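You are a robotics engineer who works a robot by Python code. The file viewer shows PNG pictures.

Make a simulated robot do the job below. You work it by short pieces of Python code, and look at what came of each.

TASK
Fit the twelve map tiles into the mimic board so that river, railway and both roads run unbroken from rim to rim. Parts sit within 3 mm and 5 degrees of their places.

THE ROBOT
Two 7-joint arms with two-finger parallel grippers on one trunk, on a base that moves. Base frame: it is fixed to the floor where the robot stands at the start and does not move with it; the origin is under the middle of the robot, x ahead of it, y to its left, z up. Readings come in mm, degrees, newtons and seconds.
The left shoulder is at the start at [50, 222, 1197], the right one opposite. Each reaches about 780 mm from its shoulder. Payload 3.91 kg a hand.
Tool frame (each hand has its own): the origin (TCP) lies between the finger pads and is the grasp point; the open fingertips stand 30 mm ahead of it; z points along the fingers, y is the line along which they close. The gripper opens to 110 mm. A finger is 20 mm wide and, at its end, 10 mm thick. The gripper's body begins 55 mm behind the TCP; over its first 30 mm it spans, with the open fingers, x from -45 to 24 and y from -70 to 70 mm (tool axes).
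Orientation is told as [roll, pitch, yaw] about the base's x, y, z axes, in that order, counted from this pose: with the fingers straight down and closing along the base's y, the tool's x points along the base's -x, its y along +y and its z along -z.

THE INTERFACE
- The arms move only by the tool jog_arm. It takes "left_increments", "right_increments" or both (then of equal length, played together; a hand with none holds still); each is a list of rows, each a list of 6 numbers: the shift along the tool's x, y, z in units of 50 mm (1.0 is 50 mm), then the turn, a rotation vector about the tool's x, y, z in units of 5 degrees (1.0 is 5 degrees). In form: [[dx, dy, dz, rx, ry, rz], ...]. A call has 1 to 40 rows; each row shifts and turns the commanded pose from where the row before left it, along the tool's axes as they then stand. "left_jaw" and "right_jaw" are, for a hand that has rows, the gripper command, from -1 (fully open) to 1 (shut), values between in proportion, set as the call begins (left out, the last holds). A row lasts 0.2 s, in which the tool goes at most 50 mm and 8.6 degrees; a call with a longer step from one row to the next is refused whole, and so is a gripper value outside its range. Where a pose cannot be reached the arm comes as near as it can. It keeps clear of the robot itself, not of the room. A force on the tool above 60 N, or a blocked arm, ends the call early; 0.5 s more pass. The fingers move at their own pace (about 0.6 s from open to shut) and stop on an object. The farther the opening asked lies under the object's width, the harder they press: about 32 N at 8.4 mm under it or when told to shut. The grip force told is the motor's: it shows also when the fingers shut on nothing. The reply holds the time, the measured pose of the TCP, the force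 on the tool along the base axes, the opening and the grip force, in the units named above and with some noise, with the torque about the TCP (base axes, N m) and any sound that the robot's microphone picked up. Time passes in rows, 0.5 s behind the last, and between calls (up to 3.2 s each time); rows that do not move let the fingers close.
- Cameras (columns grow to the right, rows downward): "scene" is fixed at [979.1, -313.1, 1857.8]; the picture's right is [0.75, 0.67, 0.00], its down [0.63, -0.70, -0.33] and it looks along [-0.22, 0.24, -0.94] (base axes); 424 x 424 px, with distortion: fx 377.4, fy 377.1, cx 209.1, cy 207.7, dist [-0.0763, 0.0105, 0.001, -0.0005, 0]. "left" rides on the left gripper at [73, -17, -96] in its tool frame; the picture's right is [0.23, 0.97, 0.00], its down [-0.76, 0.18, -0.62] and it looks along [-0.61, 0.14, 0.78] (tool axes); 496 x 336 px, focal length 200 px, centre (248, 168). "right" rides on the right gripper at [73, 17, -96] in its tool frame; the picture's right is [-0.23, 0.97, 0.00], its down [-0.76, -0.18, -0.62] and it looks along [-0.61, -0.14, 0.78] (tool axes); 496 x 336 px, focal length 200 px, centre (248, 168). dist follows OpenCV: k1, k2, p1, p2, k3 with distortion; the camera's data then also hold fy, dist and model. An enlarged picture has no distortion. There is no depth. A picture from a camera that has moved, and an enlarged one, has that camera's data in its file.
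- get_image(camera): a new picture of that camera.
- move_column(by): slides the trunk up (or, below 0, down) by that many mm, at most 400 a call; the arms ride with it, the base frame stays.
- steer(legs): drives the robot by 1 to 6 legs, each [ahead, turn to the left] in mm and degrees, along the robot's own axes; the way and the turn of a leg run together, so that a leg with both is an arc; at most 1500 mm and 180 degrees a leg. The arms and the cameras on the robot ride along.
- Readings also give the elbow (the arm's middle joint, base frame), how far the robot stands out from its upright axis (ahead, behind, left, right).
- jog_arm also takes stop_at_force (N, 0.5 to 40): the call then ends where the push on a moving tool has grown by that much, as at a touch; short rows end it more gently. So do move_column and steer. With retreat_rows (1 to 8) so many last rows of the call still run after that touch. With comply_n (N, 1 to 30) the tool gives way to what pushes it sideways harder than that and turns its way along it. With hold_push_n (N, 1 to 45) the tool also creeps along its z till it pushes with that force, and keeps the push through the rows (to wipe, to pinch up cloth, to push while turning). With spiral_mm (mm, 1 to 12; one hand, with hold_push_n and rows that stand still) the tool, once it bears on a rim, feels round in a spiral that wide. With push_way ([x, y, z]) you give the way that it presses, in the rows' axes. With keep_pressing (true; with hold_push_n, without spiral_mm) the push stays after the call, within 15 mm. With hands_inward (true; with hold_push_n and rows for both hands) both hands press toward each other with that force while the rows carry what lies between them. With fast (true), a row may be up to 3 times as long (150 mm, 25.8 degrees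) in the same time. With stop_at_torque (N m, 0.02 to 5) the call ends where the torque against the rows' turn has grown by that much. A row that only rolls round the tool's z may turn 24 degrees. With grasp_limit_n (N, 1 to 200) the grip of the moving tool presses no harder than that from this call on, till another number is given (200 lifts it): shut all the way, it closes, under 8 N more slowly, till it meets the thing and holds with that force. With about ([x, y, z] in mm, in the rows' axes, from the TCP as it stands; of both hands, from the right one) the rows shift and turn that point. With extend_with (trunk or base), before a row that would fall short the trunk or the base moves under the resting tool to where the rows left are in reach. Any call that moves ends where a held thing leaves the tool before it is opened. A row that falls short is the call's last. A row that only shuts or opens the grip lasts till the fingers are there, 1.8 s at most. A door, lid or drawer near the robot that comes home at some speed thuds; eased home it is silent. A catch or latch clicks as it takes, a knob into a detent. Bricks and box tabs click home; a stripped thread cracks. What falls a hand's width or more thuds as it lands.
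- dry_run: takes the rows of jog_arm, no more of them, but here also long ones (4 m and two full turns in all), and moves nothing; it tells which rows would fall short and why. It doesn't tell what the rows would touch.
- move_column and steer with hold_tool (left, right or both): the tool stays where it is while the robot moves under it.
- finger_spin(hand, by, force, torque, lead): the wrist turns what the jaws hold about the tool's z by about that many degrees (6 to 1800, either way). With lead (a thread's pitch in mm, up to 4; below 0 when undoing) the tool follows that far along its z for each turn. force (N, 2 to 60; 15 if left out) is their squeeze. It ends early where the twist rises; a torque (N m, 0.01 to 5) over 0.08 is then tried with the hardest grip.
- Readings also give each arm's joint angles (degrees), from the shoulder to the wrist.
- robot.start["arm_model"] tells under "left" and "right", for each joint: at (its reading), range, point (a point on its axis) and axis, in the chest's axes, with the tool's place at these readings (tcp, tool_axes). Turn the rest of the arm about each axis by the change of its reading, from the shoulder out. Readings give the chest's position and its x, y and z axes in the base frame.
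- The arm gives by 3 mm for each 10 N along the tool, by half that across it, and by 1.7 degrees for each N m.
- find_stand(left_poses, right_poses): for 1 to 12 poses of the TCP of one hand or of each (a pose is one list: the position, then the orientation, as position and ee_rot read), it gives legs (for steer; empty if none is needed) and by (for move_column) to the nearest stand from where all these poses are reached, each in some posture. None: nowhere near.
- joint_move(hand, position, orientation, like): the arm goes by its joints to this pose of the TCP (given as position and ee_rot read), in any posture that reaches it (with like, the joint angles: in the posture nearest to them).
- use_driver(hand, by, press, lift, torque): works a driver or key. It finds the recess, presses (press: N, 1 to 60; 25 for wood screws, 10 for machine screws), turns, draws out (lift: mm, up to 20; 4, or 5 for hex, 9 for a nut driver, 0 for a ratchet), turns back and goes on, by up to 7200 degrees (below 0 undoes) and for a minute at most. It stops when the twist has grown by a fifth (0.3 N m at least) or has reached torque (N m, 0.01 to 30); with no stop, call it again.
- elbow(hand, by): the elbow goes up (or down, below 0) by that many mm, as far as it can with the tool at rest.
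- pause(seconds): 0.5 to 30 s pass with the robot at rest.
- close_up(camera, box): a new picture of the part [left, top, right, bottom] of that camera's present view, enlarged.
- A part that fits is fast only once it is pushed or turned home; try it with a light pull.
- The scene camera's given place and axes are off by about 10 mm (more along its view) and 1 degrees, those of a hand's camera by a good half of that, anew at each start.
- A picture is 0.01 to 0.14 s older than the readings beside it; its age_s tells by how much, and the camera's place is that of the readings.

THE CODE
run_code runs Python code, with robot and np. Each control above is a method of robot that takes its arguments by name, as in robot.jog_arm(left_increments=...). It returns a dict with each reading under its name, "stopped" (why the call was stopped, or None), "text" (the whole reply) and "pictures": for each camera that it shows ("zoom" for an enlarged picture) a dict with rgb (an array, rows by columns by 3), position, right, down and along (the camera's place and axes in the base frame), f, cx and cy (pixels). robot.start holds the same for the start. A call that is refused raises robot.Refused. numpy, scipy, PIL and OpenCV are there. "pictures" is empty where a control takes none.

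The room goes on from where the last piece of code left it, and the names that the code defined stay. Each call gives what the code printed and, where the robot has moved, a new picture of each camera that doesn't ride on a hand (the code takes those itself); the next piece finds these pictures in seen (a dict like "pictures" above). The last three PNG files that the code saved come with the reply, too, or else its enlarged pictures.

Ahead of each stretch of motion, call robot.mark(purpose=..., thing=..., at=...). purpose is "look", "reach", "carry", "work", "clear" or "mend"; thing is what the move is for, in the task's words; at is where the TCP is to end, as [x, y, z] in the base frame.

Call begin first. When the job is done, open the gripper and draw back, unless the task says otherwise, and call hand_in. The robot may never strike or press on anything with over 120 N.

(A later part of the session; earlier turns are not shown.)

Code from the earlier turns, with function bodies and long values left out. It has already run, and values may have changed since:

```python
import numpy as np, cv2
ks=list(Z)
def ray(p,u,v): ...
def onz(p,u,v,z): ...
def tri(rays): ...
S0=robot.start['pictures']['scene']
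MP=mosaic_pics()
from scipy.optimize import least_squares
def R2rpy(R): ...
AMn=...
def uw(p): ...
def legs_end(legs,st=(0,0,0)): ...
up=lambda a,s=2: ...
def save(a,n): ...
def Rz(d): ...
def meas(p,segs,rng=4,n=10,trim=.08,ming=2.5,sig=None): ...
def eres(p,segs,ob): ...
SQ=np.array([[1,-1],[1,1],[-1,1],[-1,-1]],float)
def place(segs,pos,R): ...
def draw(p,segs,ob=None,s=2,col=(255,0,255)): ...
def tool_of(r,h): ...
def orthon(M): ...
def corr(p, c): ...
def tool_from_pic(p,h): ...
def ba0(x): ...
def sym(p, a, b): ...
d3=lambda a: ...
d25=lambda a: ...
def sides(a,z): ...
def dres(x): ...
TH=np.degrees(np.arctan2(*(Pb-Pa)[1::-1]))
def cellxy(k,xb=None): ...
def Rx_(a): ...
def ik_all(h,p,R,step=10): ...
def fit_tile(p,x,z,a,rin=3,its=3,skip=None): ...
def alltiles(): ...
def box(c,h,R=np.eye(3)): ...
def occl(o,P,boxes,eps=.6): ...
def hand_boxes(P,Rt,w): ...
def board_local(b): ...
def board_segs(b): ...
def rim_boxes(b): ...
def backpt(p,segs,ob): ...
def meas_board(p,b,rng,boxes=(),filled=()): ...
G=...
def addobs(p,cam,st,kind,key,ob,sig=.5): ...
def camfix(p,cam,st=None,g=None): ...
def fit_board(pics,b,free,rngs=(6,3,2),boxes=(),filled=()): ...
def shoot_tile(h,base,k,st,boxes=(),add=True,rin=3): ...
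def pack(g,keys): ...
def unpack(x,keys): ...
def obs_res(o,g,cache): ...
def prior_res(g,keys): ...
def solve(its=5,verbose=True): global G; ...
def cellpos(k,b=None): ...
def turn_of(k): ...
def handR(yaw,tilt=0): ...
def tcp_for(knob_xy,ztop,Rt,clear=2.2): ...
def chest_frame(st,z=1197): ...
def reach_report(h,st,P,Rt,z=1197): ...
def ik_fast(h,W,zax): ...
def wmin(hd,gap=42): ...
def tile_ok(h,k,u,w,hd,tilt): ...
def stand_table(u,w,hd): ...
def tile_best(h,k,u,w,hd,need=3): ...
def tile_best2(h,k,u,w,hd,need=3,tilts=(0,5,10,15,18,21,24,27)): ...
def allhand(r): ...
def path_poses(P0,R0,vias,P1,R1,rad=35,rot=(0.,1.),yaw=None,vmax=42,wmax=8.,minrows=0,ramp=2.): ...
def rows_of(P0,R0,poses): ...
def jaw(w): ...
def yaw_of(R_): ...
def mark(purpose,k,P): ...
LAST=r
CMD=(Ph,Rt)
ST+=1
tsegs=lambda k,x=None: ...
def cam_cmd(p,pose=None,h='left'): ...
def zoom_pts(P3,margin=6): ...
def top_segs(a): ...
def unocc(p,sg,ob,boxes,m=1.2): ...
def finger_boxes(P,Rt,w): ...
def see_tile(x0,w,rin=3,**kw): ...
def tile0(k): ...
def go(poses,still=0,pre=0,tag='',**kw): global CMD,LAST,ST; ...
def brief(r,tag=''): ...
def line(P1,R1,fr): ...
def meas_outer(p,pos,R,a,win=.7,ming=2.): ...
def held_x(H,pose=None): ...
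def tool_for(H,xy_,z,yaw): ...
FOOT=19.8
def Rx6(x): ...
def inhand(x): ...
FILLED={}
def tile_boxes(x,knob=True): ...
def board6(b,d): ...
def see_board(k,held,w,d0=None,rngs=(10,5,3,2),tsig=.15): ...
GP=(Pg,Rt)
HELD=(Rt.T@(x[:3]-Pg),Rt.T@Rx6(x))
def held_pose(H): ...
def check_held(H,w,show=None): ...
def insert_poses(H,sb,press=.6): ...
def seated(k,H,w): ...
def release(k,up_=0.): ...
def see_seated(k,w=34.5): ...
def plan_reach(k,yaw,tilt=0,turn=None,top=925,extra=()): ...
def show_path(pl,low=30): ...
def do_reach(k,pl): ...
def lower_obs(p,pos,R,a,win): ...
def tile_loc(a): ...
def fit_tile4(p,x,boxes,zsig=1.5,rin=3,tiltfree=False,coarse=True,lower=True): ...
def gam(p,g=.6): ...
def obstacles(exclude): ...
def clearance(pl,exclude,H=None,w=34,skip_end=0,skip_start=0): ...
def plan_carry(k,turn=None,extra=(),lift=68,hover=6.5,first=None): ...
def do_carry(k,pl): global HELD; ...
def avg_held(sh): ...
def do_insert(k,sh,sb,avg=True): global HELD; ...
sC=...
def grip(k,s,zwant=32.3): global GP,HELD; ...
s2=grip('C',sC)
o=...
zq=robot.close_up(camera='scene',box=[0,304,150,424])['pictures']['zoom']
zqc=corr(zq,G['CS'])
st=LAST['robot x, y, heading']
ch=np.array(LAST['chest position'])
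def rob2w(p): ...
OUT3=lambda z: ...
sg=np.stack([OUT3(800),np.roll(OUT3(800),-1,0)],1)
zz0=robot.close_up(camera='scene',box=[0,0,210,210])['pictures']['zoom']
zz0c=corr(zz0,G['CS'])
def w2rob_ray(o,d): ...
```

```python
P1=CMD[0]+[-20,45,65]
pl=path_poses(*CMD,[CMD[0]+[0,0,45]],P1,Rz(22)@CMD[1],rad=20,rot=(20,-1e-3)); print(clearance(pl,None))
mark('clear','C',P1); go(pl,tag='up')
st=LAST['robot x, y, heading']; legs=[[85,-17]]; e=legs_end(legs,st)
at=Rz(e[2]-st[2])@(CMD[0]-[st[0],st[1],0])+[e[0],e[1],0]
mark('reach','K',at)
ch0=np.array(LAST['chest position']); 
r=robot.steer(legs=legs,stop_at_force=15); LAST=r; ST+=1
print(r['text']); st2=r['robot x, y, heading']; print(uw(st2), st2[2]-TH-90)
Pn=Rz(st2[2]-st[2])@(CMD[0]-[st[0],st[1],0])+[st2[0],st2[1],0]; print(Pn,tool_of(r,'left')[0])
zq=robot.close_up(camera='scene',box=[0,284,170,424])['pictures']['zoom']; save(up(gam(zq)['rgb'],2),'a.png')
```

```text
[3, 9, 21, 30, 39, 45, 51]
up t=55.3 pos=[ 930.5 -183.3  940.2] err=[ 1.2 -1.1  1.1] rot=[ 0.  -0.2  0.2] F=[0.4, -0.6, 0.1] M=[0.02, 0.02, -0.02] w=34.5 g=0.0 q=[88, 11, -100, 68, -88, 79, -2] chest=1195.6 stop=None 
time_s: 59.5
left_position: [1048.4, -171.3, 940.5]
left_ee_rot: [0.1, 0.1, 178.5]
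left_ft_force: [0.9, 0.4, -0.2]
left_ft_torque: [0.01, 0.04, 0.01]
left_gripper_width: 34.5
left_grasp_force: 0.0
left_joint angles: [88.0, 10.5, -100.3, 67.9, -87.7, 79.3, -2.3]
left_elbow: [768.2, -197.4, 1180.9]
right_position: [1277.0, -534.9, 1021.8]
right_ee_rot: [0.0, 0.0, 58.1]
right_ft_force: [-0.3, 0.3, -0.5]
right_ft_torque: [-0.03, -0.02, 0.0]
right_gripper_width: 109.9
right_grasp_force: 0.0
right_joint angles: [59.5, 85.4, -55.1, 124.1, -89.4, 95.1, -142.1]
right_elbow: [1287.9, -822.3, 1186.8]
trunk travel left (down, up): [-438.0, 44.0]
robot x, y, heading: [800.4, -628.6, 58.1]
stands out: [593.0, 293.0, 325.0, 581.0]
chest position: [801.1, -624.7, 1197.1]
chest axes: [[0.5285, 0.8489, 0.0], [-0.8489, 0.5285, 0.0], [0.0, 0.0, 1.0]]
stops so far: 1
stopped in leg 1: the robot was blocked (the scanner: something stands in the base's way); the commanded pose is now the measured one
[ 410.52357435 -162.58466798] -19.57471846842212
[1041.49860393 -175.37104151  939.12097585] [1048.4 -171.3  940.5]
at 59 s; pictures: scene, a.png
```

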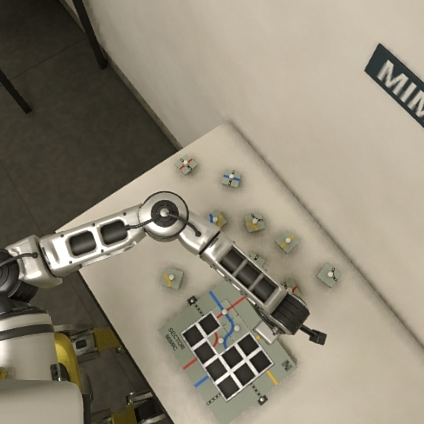

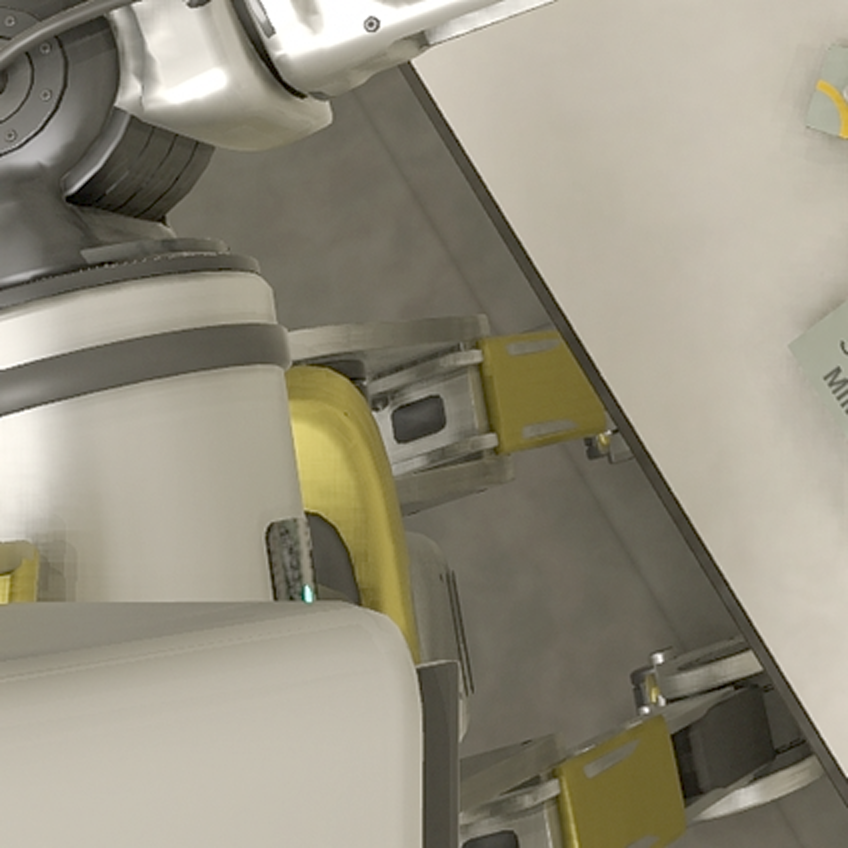

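```python
Lb=robot.get_image(camera='left')['pictures']['left']
Pm,Rm=tool_of(LAST,'left'); Pp_,Rp_=tool_from_pic(Lb,'left')
CMD=((Pm+Pp_)/2,orthon(Rm+Rp_)); print(CMD[0],R2rpy(CMD[1]))
sb=see_board('F',None,34.5,rngs=(12,6,3,2)); print('board',sb['d'].round(2),sb['n'],round(sb['e'],2))
CH=np.array(LAST['chest position']); STN=[CH[0],CH[1],LAST['robot x, y, heading'][2]]
SH=CH+Rz(STN[2])@[50,222.2,0]; print('shoulder',uw(SH).round(),SH[2])
def tcp_for(knob_xy,ztop,Rt,clear=2.4):
    zax=Rt[:,2]; st_=np.sqrt(max(0,1-zax[2]**2))
    tip=np.array([knob_xy[0],knob_xy[1],ztop+clear+10*st_])
    if st_>1e-2:
        hdir=np.r_[zax[:2],0]/st_; tip+=hdir*min(7.,st_*14)*abs(zax[2])
    return tip-30*zax
def dists(k,tilt,az):
    Rt=handR(az+TH+180,tilt); Pg=tcp_for(G['T'][k],G['zt'],Rt); H=(Rt.T@(tile0(k)[:3]-Pg),Rt.T@Rz(G['T'][k][2]))
    o=[]; Rc=Rz(STN[2])
    for P,R_ in [(Pg,Rt),(Pg+[0,0,45],Rt),tool_for(H,cellpos(k),872,G['b'][2]),tool_for(H,cellpos(k),842,G['b'][2])]:
        W=P-190*R_[:,2]; o.append((int(np.linalg.norm(W-SH)),ik_fast('left',Rc.T@(W-CH),Rc.T@R_[:,2])))
    return o
for k in 'ABFGIJHL': print(k,dists(k,0,0))
for k,tl,azs in (('J',(6,10),(55,70)),('H',(12,15,18),(70,84)),('B',(5,),(95,)),('K',(34,38,41,44),(50,60,70,80))):
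    for t in tl:
        for az in azs: print(k,t,az,dists(k,t,az))
```

```text
[1047.74586525 -171.64846494  940.20208037] [  0.11177519   0.06306223 178.46499541]
board [ 0.05  0.25 -0.37  0.13  0.06 -0.02] 301 0.22
shoulder [218. -37.] 1197.1
A [(513, 12), (501, 13), (377, 10), (386, 9)]
B [(568, 13), (558, 13), (418, 10), (426, 10)]
F [(456, 10), (443, 11), (444, 11), (452, 10)]
G [(548, 13), (537, 13), (485, 12), (492, 11)]
I [(505, 11), (493, 12), (461, 11), (469, 10)]
J [(584, 0), (574, 13), (369, 10), (379, 9)]
H [(610, 0), (600, 0), (474, 12), (481, 11)]
L [(299, 9), (279, 9), (512, 13), (519, 13)]
J 6 55 [(563, 13), (553, 13), (350, 10), (360, 9)]
J 6 70 [(564, 13), (553, 13), (353, 10), (363, 9)]
J 10 55 [(550, 13), (539, 13), (338, 9), (348, 9)]
J 10 70 [(551, 13), (540, 13), (343, 9), (353, 9)]
H 12 70 [(569, 13), (559, 13), (436, 10), (445, 10)]
H 12 84 [(571, 13), (560, 13), (442, 11), (450, 10)]
H 15 70 [(560, 13), (549, 13), (428, 10), (436, 10)]
H 15 84 [(562, 13), (551, 13), (435, 10), (443, 10)]
H 18 70 [(551, 13), (539, 13), (420, 10), (428, 10)]
H 18 84 [(553, 13), (541, 13), (428, 10), (437, 10)]
B 5 95 [(551, 13), (540, 13), (427, 10), (435, 10)]
K 34 50 [(594, 0), (581, 0), (245, 9), (263, 9)]
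K 34 60 [(592, 0), (579, 0), (246, 9), (264, 9)]
K 34 70 [(594, 0), (581, 0), (252, 9), (270, 9)]
K 34 80 [(600, 0), (588, 0), (263, 9), (279, 9)]
K 38 50 [(584, 0), (571, 13), (239, 9), (258, 9)]
K 38 60 [(582, 0), (569, 13), (241, 9), (260, 9)]
K 38 70 [(585, 0), (571, 13), (248, 9), (266, 9)]
K 38 80 [(592, 0), (578, 0), (259, 9), (277, 9)]
K 41 50 [(578, 0), (564, 13), (236, 9), (256, 9)]
K 41 60 [(576, 0), (562, 13), (238, 9), (258, 9)]
K 41 70 [(579, 0), (565, 13), (246, 9), (265, 9)]
K 41 80 [(586, 0), (572, 13), (258, 9), (276, 9)]
K 44 50 [(573, 13), (558, 13), (235, 9), (256, 9)]
K 44 60 [(571, 13), (556, 13), (237, 9), (258, 9)]
K 44 70 [(573, 13), (559, 13), (245, 9), (265, 9)]
K 44 80 [(581, 0), (567, 13), (258, 9), (277, 9)]
at 59 s; pictures: 286_zoom.png, 287_zoom.png, 288_zoom.png
```

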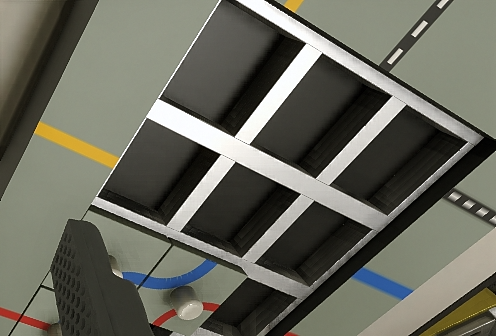

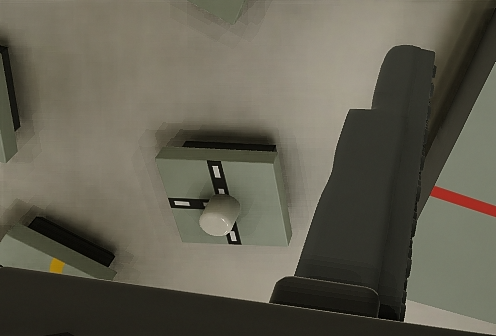

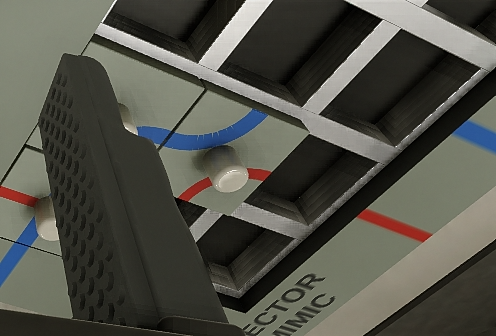

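```python
OFF=np.array([-.2,.2,0])
def plan_reach(k,yaw,tilt=0,turn=None,top=925,extra=(),clear=2.8,rise=True,back=0):
    Rt=handR(yaw,tilt); t=G['T'][k]; Pg=tcp_for(t[:2]+OFF[:2],G['zt'],Rt,clear)
    P0=CMD[0]; hd_=np.r_[Rt[:2,2],0]
    vias=([np.r_[P0[:2],top]] if rise else [])+list(extra)+[np.r_[Pg[:2],min(top-12,Pg[2]+58)]-hd_*back]
    return path_poses(*CMD,vias,Pg,Rt,rad=([22] if rise else [])+[60]*len(extra)+[30],rot=(18 if rise else 1e-3,-22),yaw=turn)
pl=plan_reach('H',84+TH+180,14,rise=False,clear=3.2); print(clearance(pl,'H')); show_path(pl)
sH=do_reach('H',pl)
if sH: save(draw(gam(sH['p']),sH['sg'],sH['ob']),'a.png')
```

```text
[66, 64, 63, 66, 66, 62, 61, 62, 68, 75, 71, 57, 46, 44]
14 [(549, 342, 909), (537, 359, 906), (522, 379, 903), (508, 396, 901), (496, 413, 898), (484, 429, 896), (471, 445, 893), (459, 461, 891), (446, 478, 888), (434, 494, 885), (425, 506, 877), (419, 513, 858), (418, 514, 836), (418, 514, 826)]
reach t=62.6 pos=[954.9  31.4 857. ] err=[ 1.9 -0.1  0.3] rot=[-0.   0.3  0.2] F=[0.2, 0.3, -0.1] M=[0.01, 0.01, 0.01] w=34.5 g=0.1 q=[78, 17, -101, 38, -95, 61, 40] chest=1197.1 stop=None {'stops so far': 1}
  tile [ 0.25  0.78  0.75 -0.35] 41 0.11 tool [-3.7   0.25 34.09]
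at 63 s; pictures: scene, a.png
```

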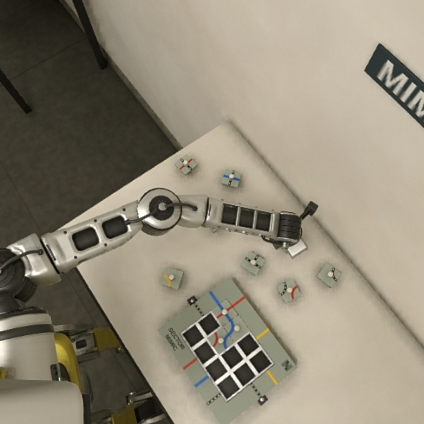

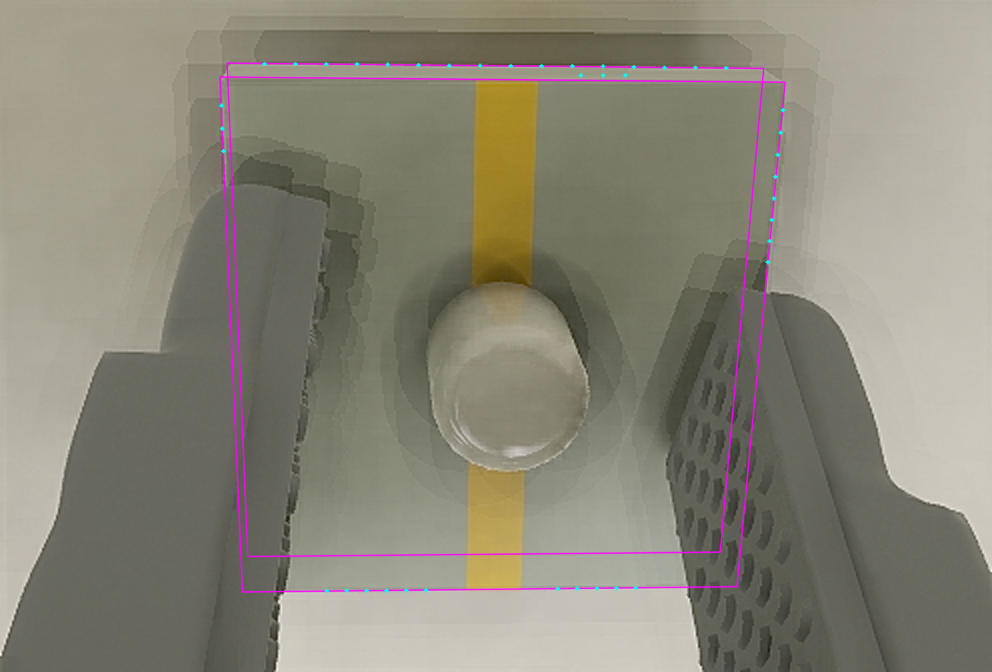

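```python
s2=grip('H',sH)
if s2['ok']: o=do_carry('H',plan_carry('H',first=CMD[0]+[0,-6,68]))
```

```text
before grip [-3.67  0.25 34.08] tip clearance 2.43
grip t=64.1 pos=[955.   31.3 857. ] err=[ 2.  -0.2  0.3] rot=[-0.   0.3  0.1] F=[-0.3, 0.7, 0.2] M=[-0.01, -0.04, -0.03] w=12.5 g=18.9 q=[78, 17, -101, 38, -95, 61, 40] chest=1197.1 stop=None {'left_mean force': [0.06, -0.17, 0.02], 'right_mean force': [0.19, 0.16, 0.02], 'stops so far': 1}
  held [954.46  36.01 822.71  -6.4    0.37   0.15] 35 0.09 tool [-3.62 -0.04 34.12]
  clear [44, 45, 55, 54, 46, 41, 39, 30, 30, 18, 20, 8, 5]
carry t=67.1 pos=[1046.6 -252.   892.6] err=[ 0.9 -0.  -0.8] rot=[ 0.1 -0.1 -0.2] F=[-0.6, 0.6, -0.2] M=[-0.03, 0.02, -0.04] w=12.5 g=19.1 q=[86, 10, -107, 91, -109, 73, 94] chest=1192.2 stop=None {'stops so far': 1}
  held now - before [ 0.03 -0.08  0.06  0.14] tilt [ 0.59 -0.55] 52 0.11
  board [ 0.75 -0.34  0.87  0.3   0.07 -0.22] 125 0.26 cell - tile [  0.72  -0.36 -25.24] yaw 0.3
at 67 s; pictures: scene, c.png, a.png
```

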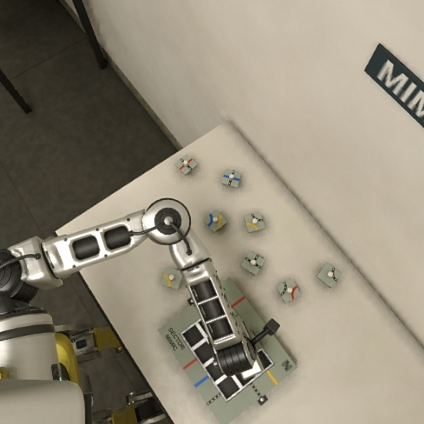

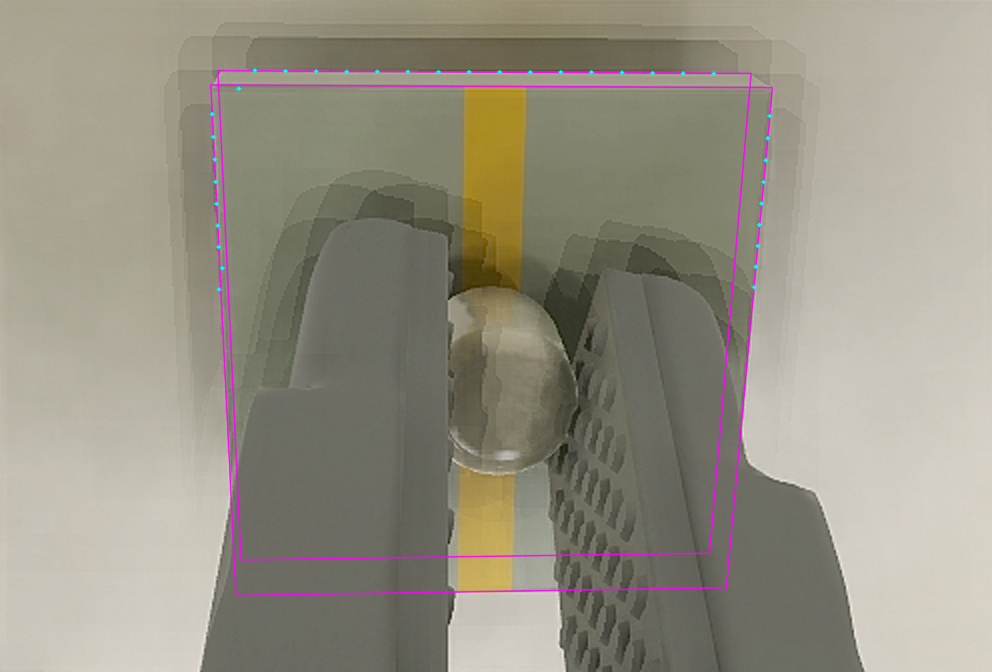

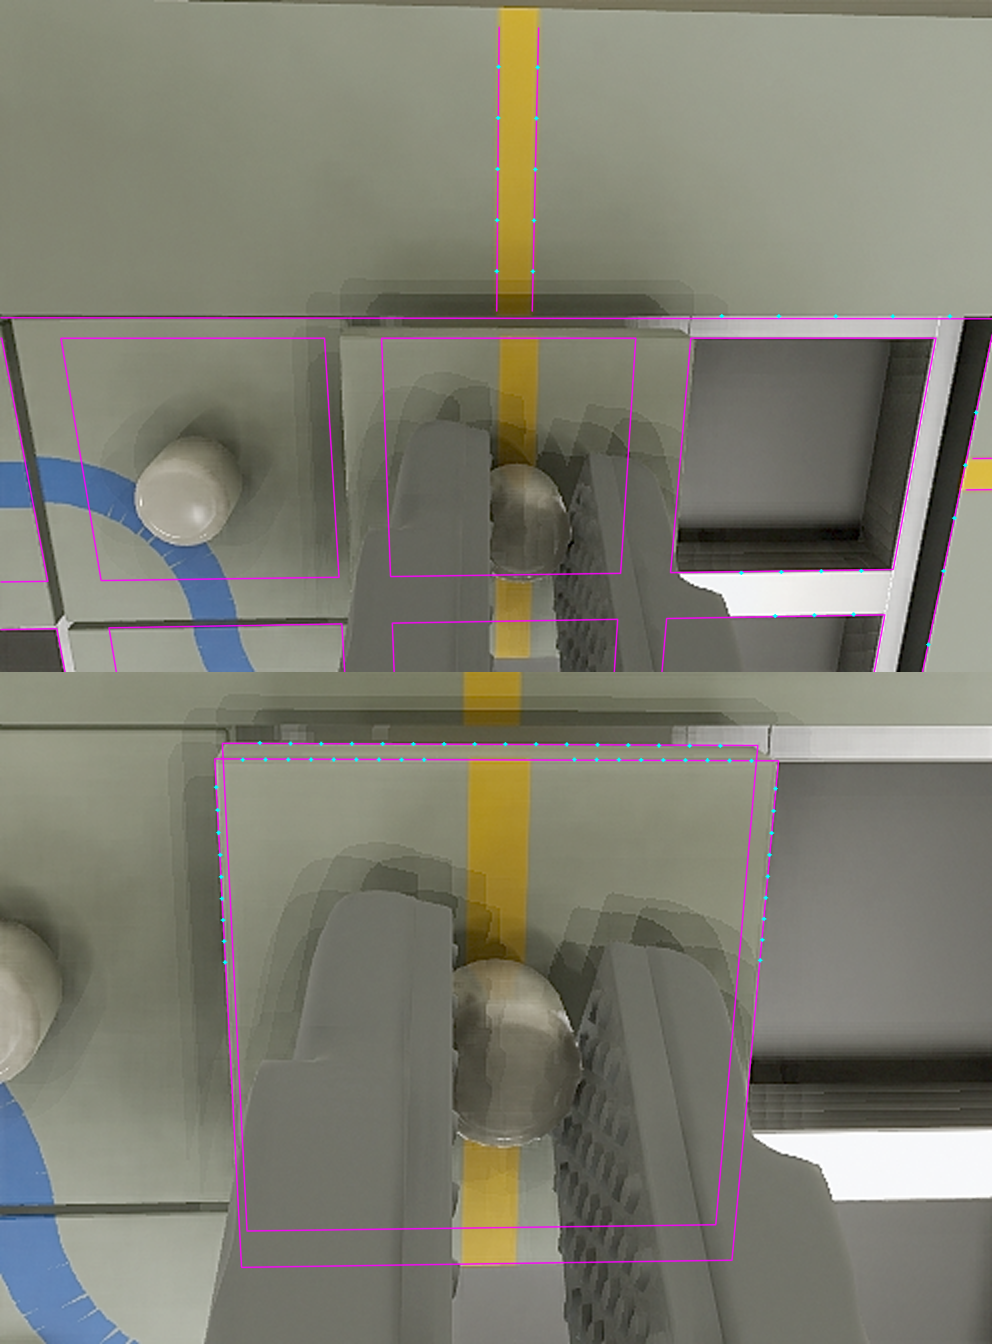

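```python
OUTER=np.array([140.4,115.3])
_board_local=board_local
def outer_local(b,o):
    C=np.c_[SQ*o,np.full(4,b[6])]; S=[]
    for i in range(4):
        A,B=C[i],C[(i+1)%4]; S+=[[A+(B-A)*j/5,A+(B-A)*(j+1)/5] for j in range(5) if not (i%2==0 and j==2)]
    return np.array(S)
b=G['b']; pics=[corr(p,G['CS']) for p in MP if True]; pics=[p for p in pics if p['f']>2000]
o_=OUTER.copy()
for rng in (4,2):
    fo=lambda o: place(outer_local(b,o),[b[0],b[1],0],Rz(b[2]))
    obs=[meas(p,fo(o_),rng,n=5,trim=.14,ming=4) for p in pics]
    rr=least_squares(lambda o: np.concatenate([eres(p,fo(o),q) for p,q in zip(pics,obs)]),o_,loss='cauchy',f_scale=.4); o_=rr.x
print('scene outer',o_.round(2),len(rr.fun),np.median(abs(rr.fun)).round(2))
sh,sb=o
T=board6(b,sb['d'])
for i,p in enumerate(sb['ps']):
    sg=T(fo(o_)); q=meas(p,sg,4,n=5,trim=.14,ming=4); q=unocc(p,sg,q,finger_boxes(*CMD,13)) 
    if len(q): rs=eres(p,sg,q); print(i,[(int(j),round(float(np.median(rs[q[:,0]==j])),1)) for j in np.unique(q[:,0])])
save(np.vstack([np.hstack([draw(gam(sb['ps'][i]),np.concatenate([sb['sg'],T(fo(o_))]),sb['obs'][i],s=1.5) for i in ii]) for ii in ((1,2),(3,4))]),'b.png')
```

```text
scene outer [140.24 115.27] 133 0.12
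1 [(6, -0.6), (7, -0.3), (8, 0.1), (10, 1.2)]
2 [(2, -1.8), (3, -2.1), (4, -1.4), (5, -1.0)]
4 [(1, -1.6), (2, -2.3)]
at 67 s; pictures: b.png
```

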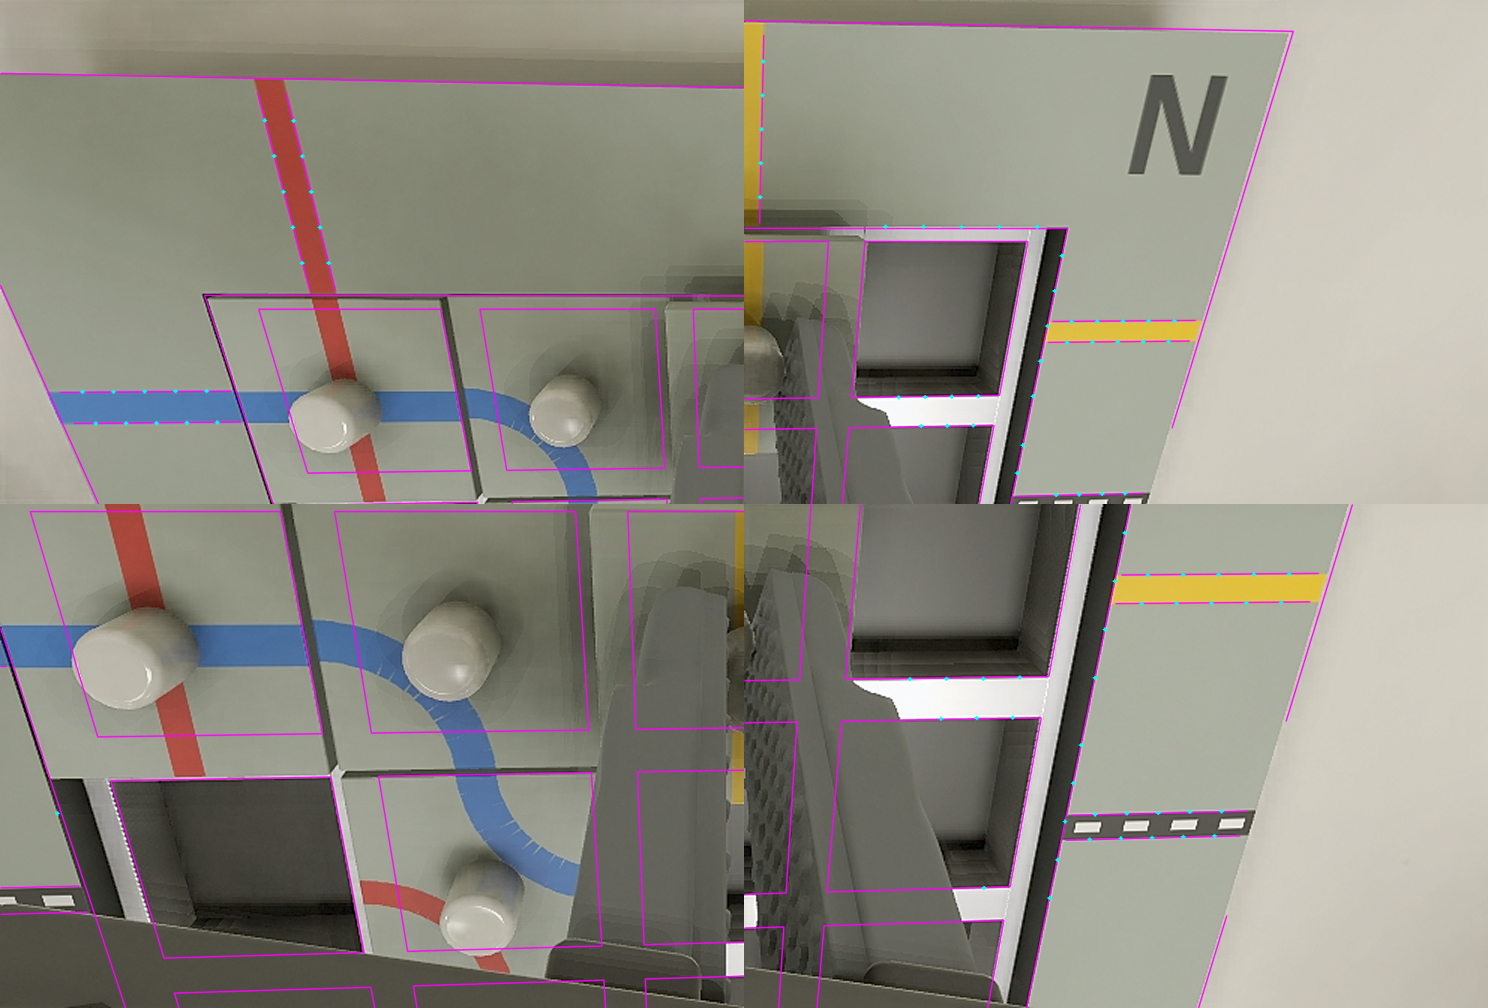

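```python
OUTER=o_.copy()
def board_local(b): return np.concatenate([_board_local(b),outer_local(b,OUTER)])
SETS=[]
def keep_set(sb,held,w): SETS.append(dict(ps=sb['ps'],d=sb['d'].copy(),obs=sb['obs']))
P,R_=held_pose(HELD); hx=np.r_[P,np.degrees(np.arctan2(R_[1,0],R_[0,0]))]
sb=see_board('H',hx,12.5,d0=sb['d'],rngs=(4,3,3)); keep_set(sb,hx,12.5); print(sb['d'].round(2),sb['cell'].round(2),sb['n'],round(sb['e'],2))
def refine_board(apply=False):
    global OUTER
    b0=G['b'].copy(); O0=OUTER.copy(); idx=[3,5,7,8,9,10]
    def f(x):
        global OUTER
        b=b0.copy(); b[idx]=x[:6]; OUTER=x[6:8]; sg=board_segs(b); o=[(x[:6]-b0[idx])/.3*.5,(x[6:8]-O0)/.5*.5]
        for i,S in enumerate(SETS):
            d=x[8+6*i:14+6*i]; s_=board6(b0,d)(sg); o+=[eres(p,s_,q) for p,q in zip(S['ps'],S['obs'])]+[d[4:]/.15*.5]
        return np.concatenate(o)
    r=least_squares(f,np.r_[b0[idx],O0,np.concatenate([S['d'] for S in SETS])],loss='soft_l1',f_scale=.4); OUTER=O0
    print('was',b0[idx].round(2),O0.round(2),'now',r.x[:8].round(2),'pose',r.x[8:].reshape(-1,6).round(2),np.median(abs(r.fun)).round(2))
    if apply: G['b'][idx]=r.x[:6]; OUTER=r.x[6:8].copy()
refine_board()
```

```text
[ 0.6  -0.45  0.9   0.22 -0.09  0.08] [1048.31 -248.38  833.84] 166 0.17
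was [833.06  20.47  -0.14   5.35   7.31   5.84] [140.24 115.27] now [833.02  20.64   0.33   5.4    7.46   5.87 140.27 115.26] pose [[ 0.55 -0.43  0.76  0.21 -0.04  0.05]] 0.06
at 67 s; pictures: 307_zoom.png, 308_zoom.png, 309_zoom.png
```

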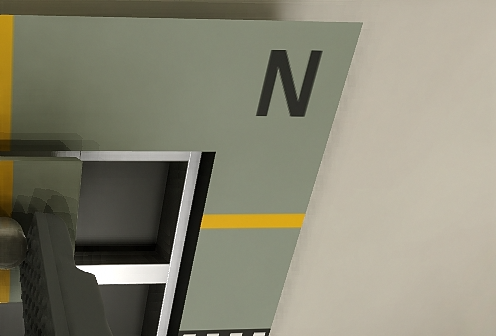

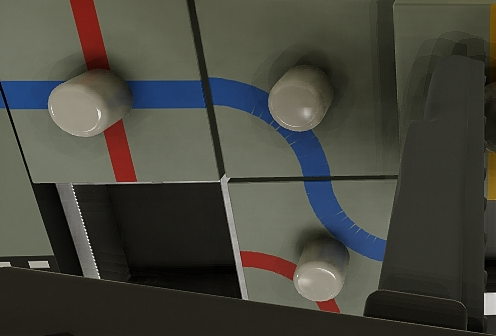

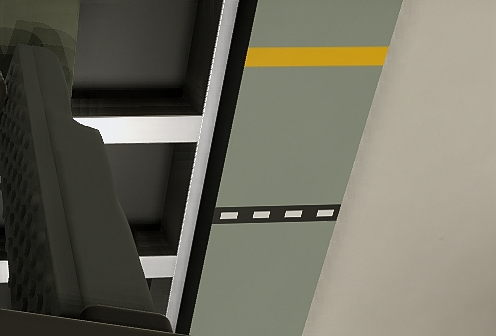

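```python
refine_board(True)
sb=see_board('H',hx,12.5,d0=sb['d'],rngs=(3,2)); print(sb['d'].round(2),sb['cell'].round(2),sb['n'],round(sb['e'],2))
ok=do_insert('H',sh,sb)
def coarse(pl,n):
    idx=np.unique(np.round(np.linspace(0,len(pl)-1,n)).astype(int)); return [pl[i] for i in idx]
def test_cycle(k,pl,turn=None,first=None,extra=(),via_h=35):
    Pg,Rt=pl[-1]; H=(Rt.T@(tile0(k)[:3]-Pg),Rt.T@Rz(G['T'][k][2])); b=G['b']
    Ph,R2=tool_for(H,cellpos(k),b[3]+FOOT+6.5,b[2])
    pc=path_poses(Pg,Rt,[Pg+(np.array([0,0,68]) if first is None else first)]+[Ph+e for e in extra]+[Ph+[0,0,via_h]],Ph,R2,yaw=turn,rot=(8,-24),rad=[35]+[60]*len(extra)+[20])+[(Ph-[0,0,18.5],R2)]
    allp=(pl if len(pl)+len(pc)<=40 else coarse(pl,40-len(pc)))+pc
    print('  wrist dist',[int(np.linalg.norm(P-190*R_[:,2]-SH)) for P,R_ in allp])
    print('  ',robot.dry_run(left_increments=rows_of(*CMD,allp))['text'])
if ok:
    for tilt,az in ((40,62),(42,62),(44,64)):
        pl=plan_reach('K',az+TH+180,tilt,clear=3.2,back=8); print(tilt,clearance(pl,'K'))
        test_cycle('K',pl,first=np.array([-5,-8,66]),via_h=32)
```

```text
was [833.06  20.47  -0.14   5.35   7.31   5.84] [140.24 115.27] now [833.02  20.64   0.33   5.4    7.46   5.87 140.27 115.26] pose [[ 0.55 -0.43  0.76  0.21 -0.04  0.05]] 0.06
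[ 0.54 -0.43  0.76  0.21 -0.03  0.05] [1048.26 -248.36  833.72] 170 0.06
insert t=69.1 pos=[1047.7 -252.8  877. ] err=[ 1.3 -0.5  1.4] rot=[ 0.4 -0.1  0.3] F=[0.4, 3.3, 0.3] M=[0.11, -0.04, -0.03] w=12.5 g=19.0 q=[84, 9, -108, 89, -110, 72, 95] chest=1192.2 stop=None {'stops so far': 1}
  tile in cell (u,w,top above lattice) [-0.15 -0.16 10.79] yaw 0.35 slip [(0, 9, 0.07), (1, 18, -0.04), (2, 9, 0.21)] board [ 0.46 -0.09 -2.07 -0.14 -0.2   0.04] 156 0.07
time_s: 69.1
left_position: [1047.7, -252.8, 877.0]
left_ee_rot: [0.1, 13.7, -113.7]
left_ft_force: [0.4, 3.3, 0.3]
left_ft_torque: [0.11, -0.04, -0.03]
left_gripper_width: 12.5
left_grasp_force: 19.0
left_joint angles: [84.0, 8.8, -107.7, 89.0, -110.3, 71.9, 94.8]
left_elbow: [769.5, -199.8, 1155.3]
right_position: [1277.0, -534.7, 1021.8]
right_ee_rot: [0.0, 0.0, 58.1]
right_ft_force: [0.6, 1.2, -0.6]
right_ft_torque: [-0.01, -0.01, 0.01]
right_gripper_width: 109.9
right_grasp_force: 0.1
right_joint angles: [60.0, 85.4, -54.7, 124.0, -89.0, 95.7, -142.0]
right_elbow: [1290.8, -822.8, 1180.8]
left joints allow a turn about the tool's z of: [270.0, -110.0]
trunk travel left (down, up): [-438.0, 44.0]
robot x, y, heading: [800.4, -628.6, 58.1]
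stands out: [514.0, 293.0, 310.0, 581.0]
chest position: [801.8, -624.7, 1192.2]
chest axes: [[0.5285, 0.8489, -0.0002], [-0.8489, 0.5285, -0.0001], [0.0, 0.0002, 1.0]]
stops so far: 1
at 69 s; pictures: scene, a.png
```

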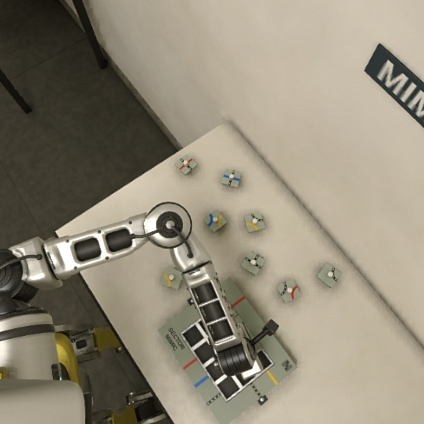

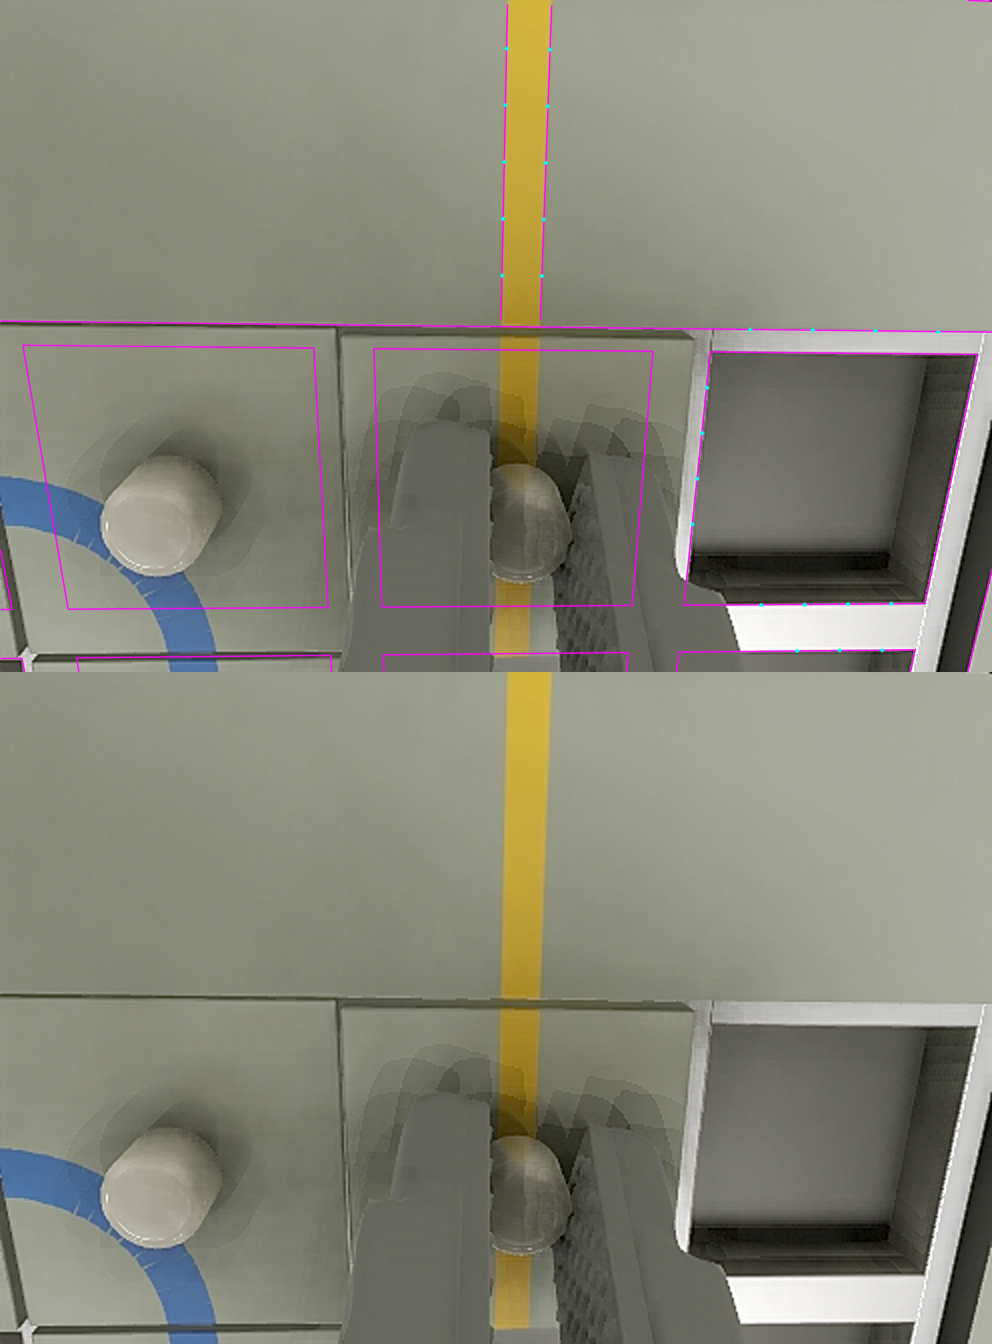

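```python
def press_home(k,dz,dxy=(0,0)):
    d=np.r_[dxy,-dz]; mark('work',k,tool_of(LAST,'left')[0]-[0,0,dz-1])
    r=go([(CMD[0]+d*[1,1,.5],CMD[1]),(CMD[0]+d,CMD[1])],still=1,stop_at_force=12,tag='press')
    sb2,rel,o=seated(k,HELD,r['left_gripper_width'])
    return r,rel
r,rel=press_home('H',2.4,(0,.4))
```

```text
press t=69.9 pos=[1046.7 -252.2  875.3] err=[ 0.3 -0.3  2.1] rot=[ 0.4 -0.1  0.3] F=[-0.2, 2.5, 7.4] M=[0.08, 0.04, 0.0] w=12.5 g=19.1 q=[84, 9, -108, 89, -110, 72, 95] chest=1192.3 stop=None {'stops so far': 1}
  tile in cell (u,w,top above lattice) [ 0.42 -0.16  9.77] yaw 0.35 slip [(0, 9, 0.05), (1, 18, -0.09), (2, 9, 0.09)] board [-0.1   0.44 -3.49 -0.14 -0.15  0.03] 162 0.07
at 70 s; pictures: scene, 327_zoom.png, 328_zoom.png, 329_zoom.png
```

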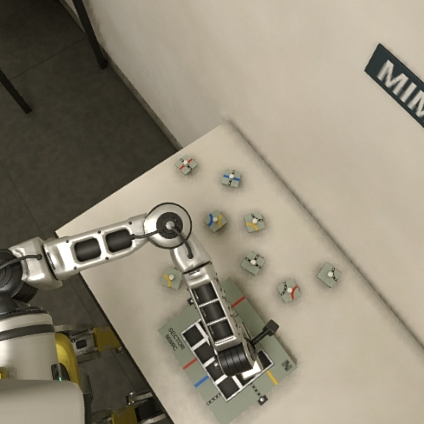

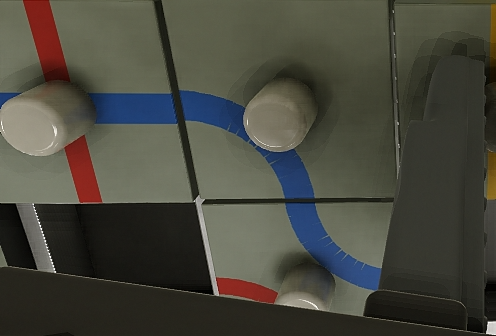

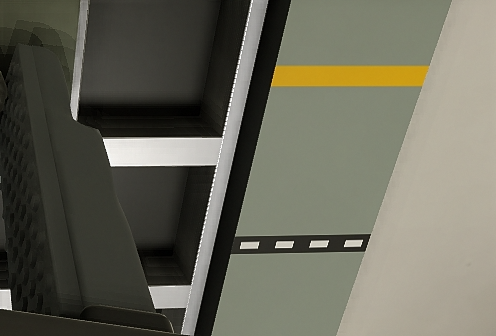

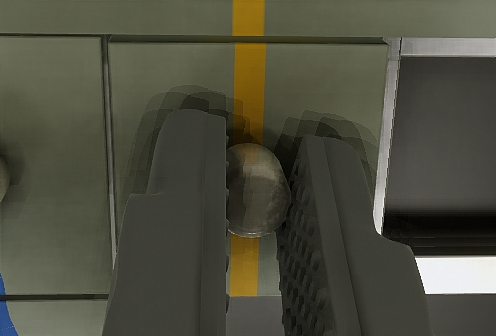

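```python
release('H',up_=3.0); s_,sb_=see_seated('H'); save(up(gam(sb_['ps'][0])['rgb']),'b.png')
SH=np.array(LAST['chest position'])+Rz(STN[2])@[50,222.2,0]
for tilt,az in ((38,62),(41,62),(44,64)):
    pl=plan_reach('K',az+TH+180,tilt,clear=3.2,back=8); print(tilt,clearance(pl,'K'))
    test_cycle('K',pl,first=np.array([-5,-8,66]),via_h=32)
```

```text
open t=70.5 pos=[1046.4 -252.6  875.9] err=[-0.  -0.7 -0.3] rot=[ 0.3 -0.1  0.3] F=[-0.5, -0.4, 0.1] M=[0.03, 0.02, 0.0] w=34.4 g=0.0 q=[84, 9, -108, 89, -110, 72, 95] chest=1192.1 stop=None {'stops so far': 1}
  seated H [ 0.31 -0.17 10.06] yaw 0.08 56 0.12 | board [ 0.94  0.61 -1.   -0.11 -0.14  0.05] 138 0.07
38 [4, 9, 25, 35, 47, 50, 50, 50, 61, 77, 73, 51, 43]
  wrist dist [442, 435, 437, 448, 463, 479, 495, 514, 535, 555, 568, 576, 580, 576, 564, 545, 516, 480, 443, 407, 372, 338, 304, 273, 245, 235, 240, 246, 257]
   every row is in reach
41 [4, 9, 25, 34, 47, 49, 50, 50, 61, 76, 69, 46, 38]
  wrist dist [442, 435, 436, 447, 461, 475, 490, 508, 528, 548, 561, 570, 574, 569, 557, 538, 509, 473, 437, 401, 366, 332, 299, 268, 241, 231, 237, 243, 256]
   left hand would fall short: row 29 (row 29: joint 3, 5 at its end (1 is at the shoulder); short by 10.0 mm and 1.0 degrees; another posture of the arm reaches the last pose; with extend_with the robot looks for a place from which the rows are in reach)
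44 [4, 9, 25, 34, 47, 49, 50, 49, 60, 76, 64, 42, 34]
  wrist dist [442, 434, 436, 446, 459, 472, 486, 503, 522, 541, 555, 564, 569, 564, 551, 532, 502, 467, 431, 395, 360, 327, 295, 265, 239, 230, 237, 243, 256]
   left hand would fall short: row 29 (row 29: joint 3, 5 at its end (1 is at the shoulder); short by 20.0 mm and 0.0 degrees; another posture of the arm reaches the last pose; with extend_with the robot looks for a place from which the rows are in reach)
at 71 s; pictures: scene, b.png
```

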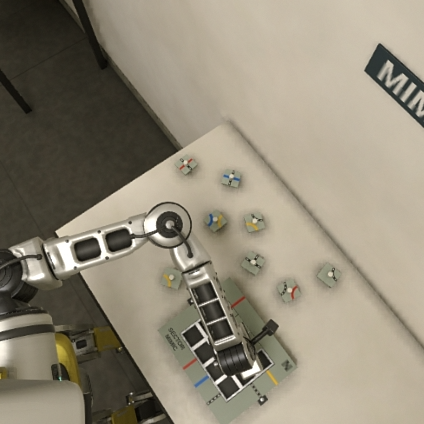

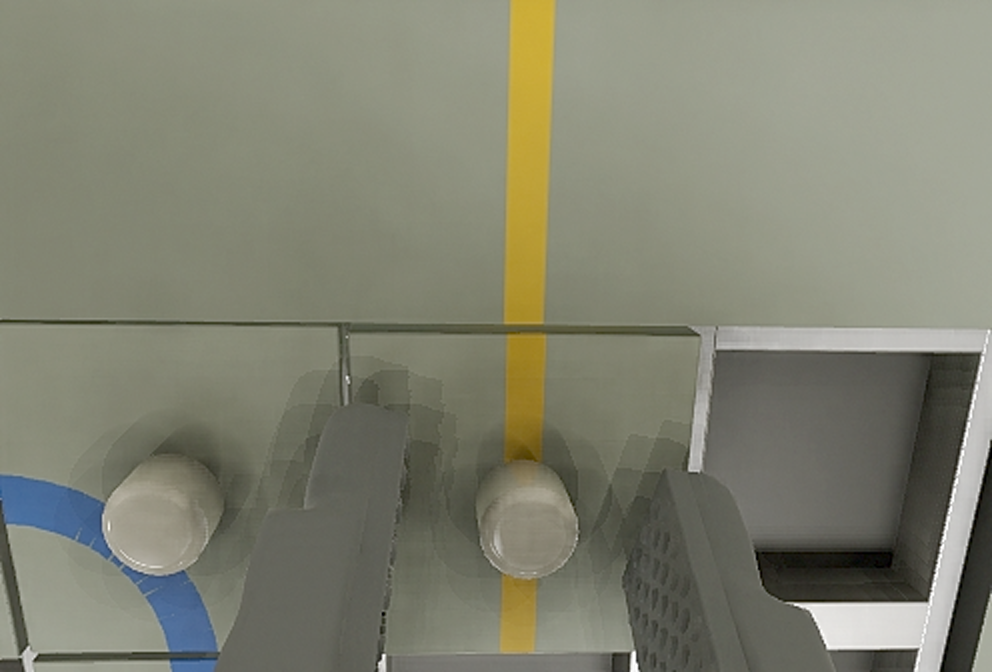

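```python
def margins(k,tilt,az,chz_pick,chz_place,flip=180):
    Rt=handR(az+TH+flip,tilt if flip else -tilt); Pg=tcp_for(G['T'][k],G['zt'],Rt); H=(Rt.T@(tile0(k)[:3]-Pg),Rt.T@Rz(G['T'][k][2]))
    Rc=Rz(STN[2]); o=[]
    for (P,R_),z in [((Pg,Rt),chz_pick),(tool_for(H,cellpos(k),876,G['b'][2]),chz_place),(tool_for(H,cellpos(k),841,G['b'][2]),chz_place)]:
        c=np.r_[CH[:2],z]; sol=[s for s in ik_all('left',Rc.T@(P-c),Rc.T@R_,5) if s[1][5]>0 and 20<=s[0]<=160]
        if not sol: o.append('none'); continue
        mg=lambda s: np.delete(np.minimum(s[1]-AMn['left']['rg'][:,0],AMn['left']['rg'][:,1]-s[1]),3).min()
        s=max(sol,key=mg); o.append(f"sw{min(q[0] for q in sol)}-{max(q[0] for q in sol)} m{mg(s):.0f} {s[1].round().astype(int).tolist()}")
    return o
for tilt,az,zp_,zq_ in [(38,62,1192,1192),(39,52,1192,1192),(41,45,1192,1192),(41,72,1192,1192),(32,62,1070,1192),(33,55,1100,1192),(35,55,1130,1130),(35,70,1130,1130)]:
    print(tilt,az,zp_,zq_,margins('K',tilt,az,zp_,zq_))
for tilt,az in ((39,50),(40,50),(40,56),(41,45),(39,68),(40,70),(42,74)):
    pl=plan_reach('K',az+TH+180,tilt,clear=3.0,back=8); print(tilt,az)
    test_cycle('K',pl,first=np.array([-5,-8,66]),via_h=32)
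```

```text
38 62 1192 1192 ['sw25-140 m24 [70, 1, -89, 24, -115, 37, 26]', 'sw80-140 m7 [103, 12, -139, 140, -157, 72, 130]', 'sw115-130 m1 [100, 6, -145, 136, -163, 71, 137]']
39 52 1192 1192 ['sw20-145 m27 [70, 4, -88, 26, -104, 34, 7]', 'none', 'none']
41 45 1192 1192 ['sw20-145 m29 [71, 6, -92, 26, -88, 30, -9]', 'none', 'none']
41 72 1192 1192 ['sw45-140 m24 [70, 1, -90, 28, -131, 39, 49]', 'sw90-150 m11 [99, 7, -136, 139, -153, 83, 138]', 'sw20-135 m5 [93, 6, -140, 134, -159, 83, 140]']
32 62 1070 1192 ['sw25-145 m29 [85, 6, -91, 34, -104, 55, 25]', 'sw50-145 m16 [99, 20, -130, 138, -148, 70, 115]', 'sw65-140 m10 [97, 15, -137, 134, -154, 67, 122]']
33 55 1100 1192 ['sw20-145 m30 [82, 7, -91, 33, -101, 50, 15]', 'sw45-140 m12 [91, 29, -124, 139, -152, 70, 99]', 'sw65-135 m5 [86, 28, -128, 135, -159, 68, 101]']
35 55 1130 1130 ['sw20-145 m30 [78, 7, -92, 34, -103, 44, 16]', 'none', 'sw45-145 m14 [94, 30, -122, 143, -150, 72, 99]']
35 70 1130 1130 ['sw35-145 m26 [77, 3, -88, 32, -119, 50, 38]', 'sw45-160 m28 [102, 21, -118, 144, -136, 81, 118]', 'sw55-160 m20 [98, 19, -124, 141, -144, 81, 121]']
39 50
  wrist dist [442, 435, 436, 447, 461, 475, 491, 509, 531, 552, 567, 576, 580, 576, 564, 545, 516, 481, 444, 408, 373, 338, 304, 272, 242, 231, 236, 242, 254]
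   left hand would fall short: row 27, 28, 29 (row 27: joint 5 at its end (1 is at the shoulder); short by 5.0 mm and 0.0 degrees; another posture of the arm reaches the last pose; with extend_with the robot looks for a place from which the rows are in reach)
40 50
  wrist dist [442, 434, 436, 447, 460, 474, 489, 507, 529, 550, 565, 574, 578, 574, 562, 543, 514, 478, 442, 406, 371, 336, 302, 270, 241, 230, 235, 241, 254]
   left hand would fall short: row 27, 28, 29 (row 27: joint 5 at its end (1 is at the shoulder); short by 13.0 mm and 0.0 degrees; another posture of the arm reaches the last pose; with extend_with the robot looks for a place from which the rows are in reach)
40 56
  wrist dist [442, 435, 436, 447, 461, 475, 490, 508, 529, 549, 563, 572, 576, 572, 560, 541, 512, 476, 439, 403, 368, 334, 301, 269, 240, 230, 235, 242, 254]
   left hand would fall short: row 27, 28, 29 (row 27: joint 5 at its end (1 is at the shoulder); short by 11.0 mm and 0.0 degrees; another posture of the arm reaches the last pose; with extend_with the robot looks for a place from which the rows are in reach)
41 45
  wrist dist [442, 434, 435, 443, 454, 466, 479, 494, 512, 532, 552, 566, 576, 579, 575, 563, 544, 515, 480, 443, 407, 372, 337, 304, 271, 241, 230, 235, 242, 254]
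   left hand would fall short: row 28, 29, 30 (row 28: joint 5 at its end (1 is at the shoulder); short by 9.0 mm and 0.0 degrees; another posture of the arm reaches the last pose; with extend_with the robot looks for a place from which the rows are in reach)
39 68
  wrist dist [442, 435, 437, 448, 464, 479, 496, 515, 535, 555, 567, 576, 580, 575, 563, 544, 515, 479, 442, 406, 371, 337, 305, 274, 247, 238, 243, 249, 261]
   every row is in reach
40 70
  wrist dist [442, 435, 437, 448, 463, 479, 495, 514, 534, 553, 566, 574, 578, 574, 561, 542, 513, 478, 441, 405, 370, 336, 304, 274, 248, 238, 244, 250, 262]
   every row is in reach
42 74
  wrist dist [442, 435, 436, 448, 462, 478, 494, 512, 532, 551, 564, 573, 577, 572, 560, 540, 511, 476, 439, 404, 369, 336, 304, 275, 250, 241, 247, 254, 266]
   every row is in reach
at 71 s; pictures: scene
```

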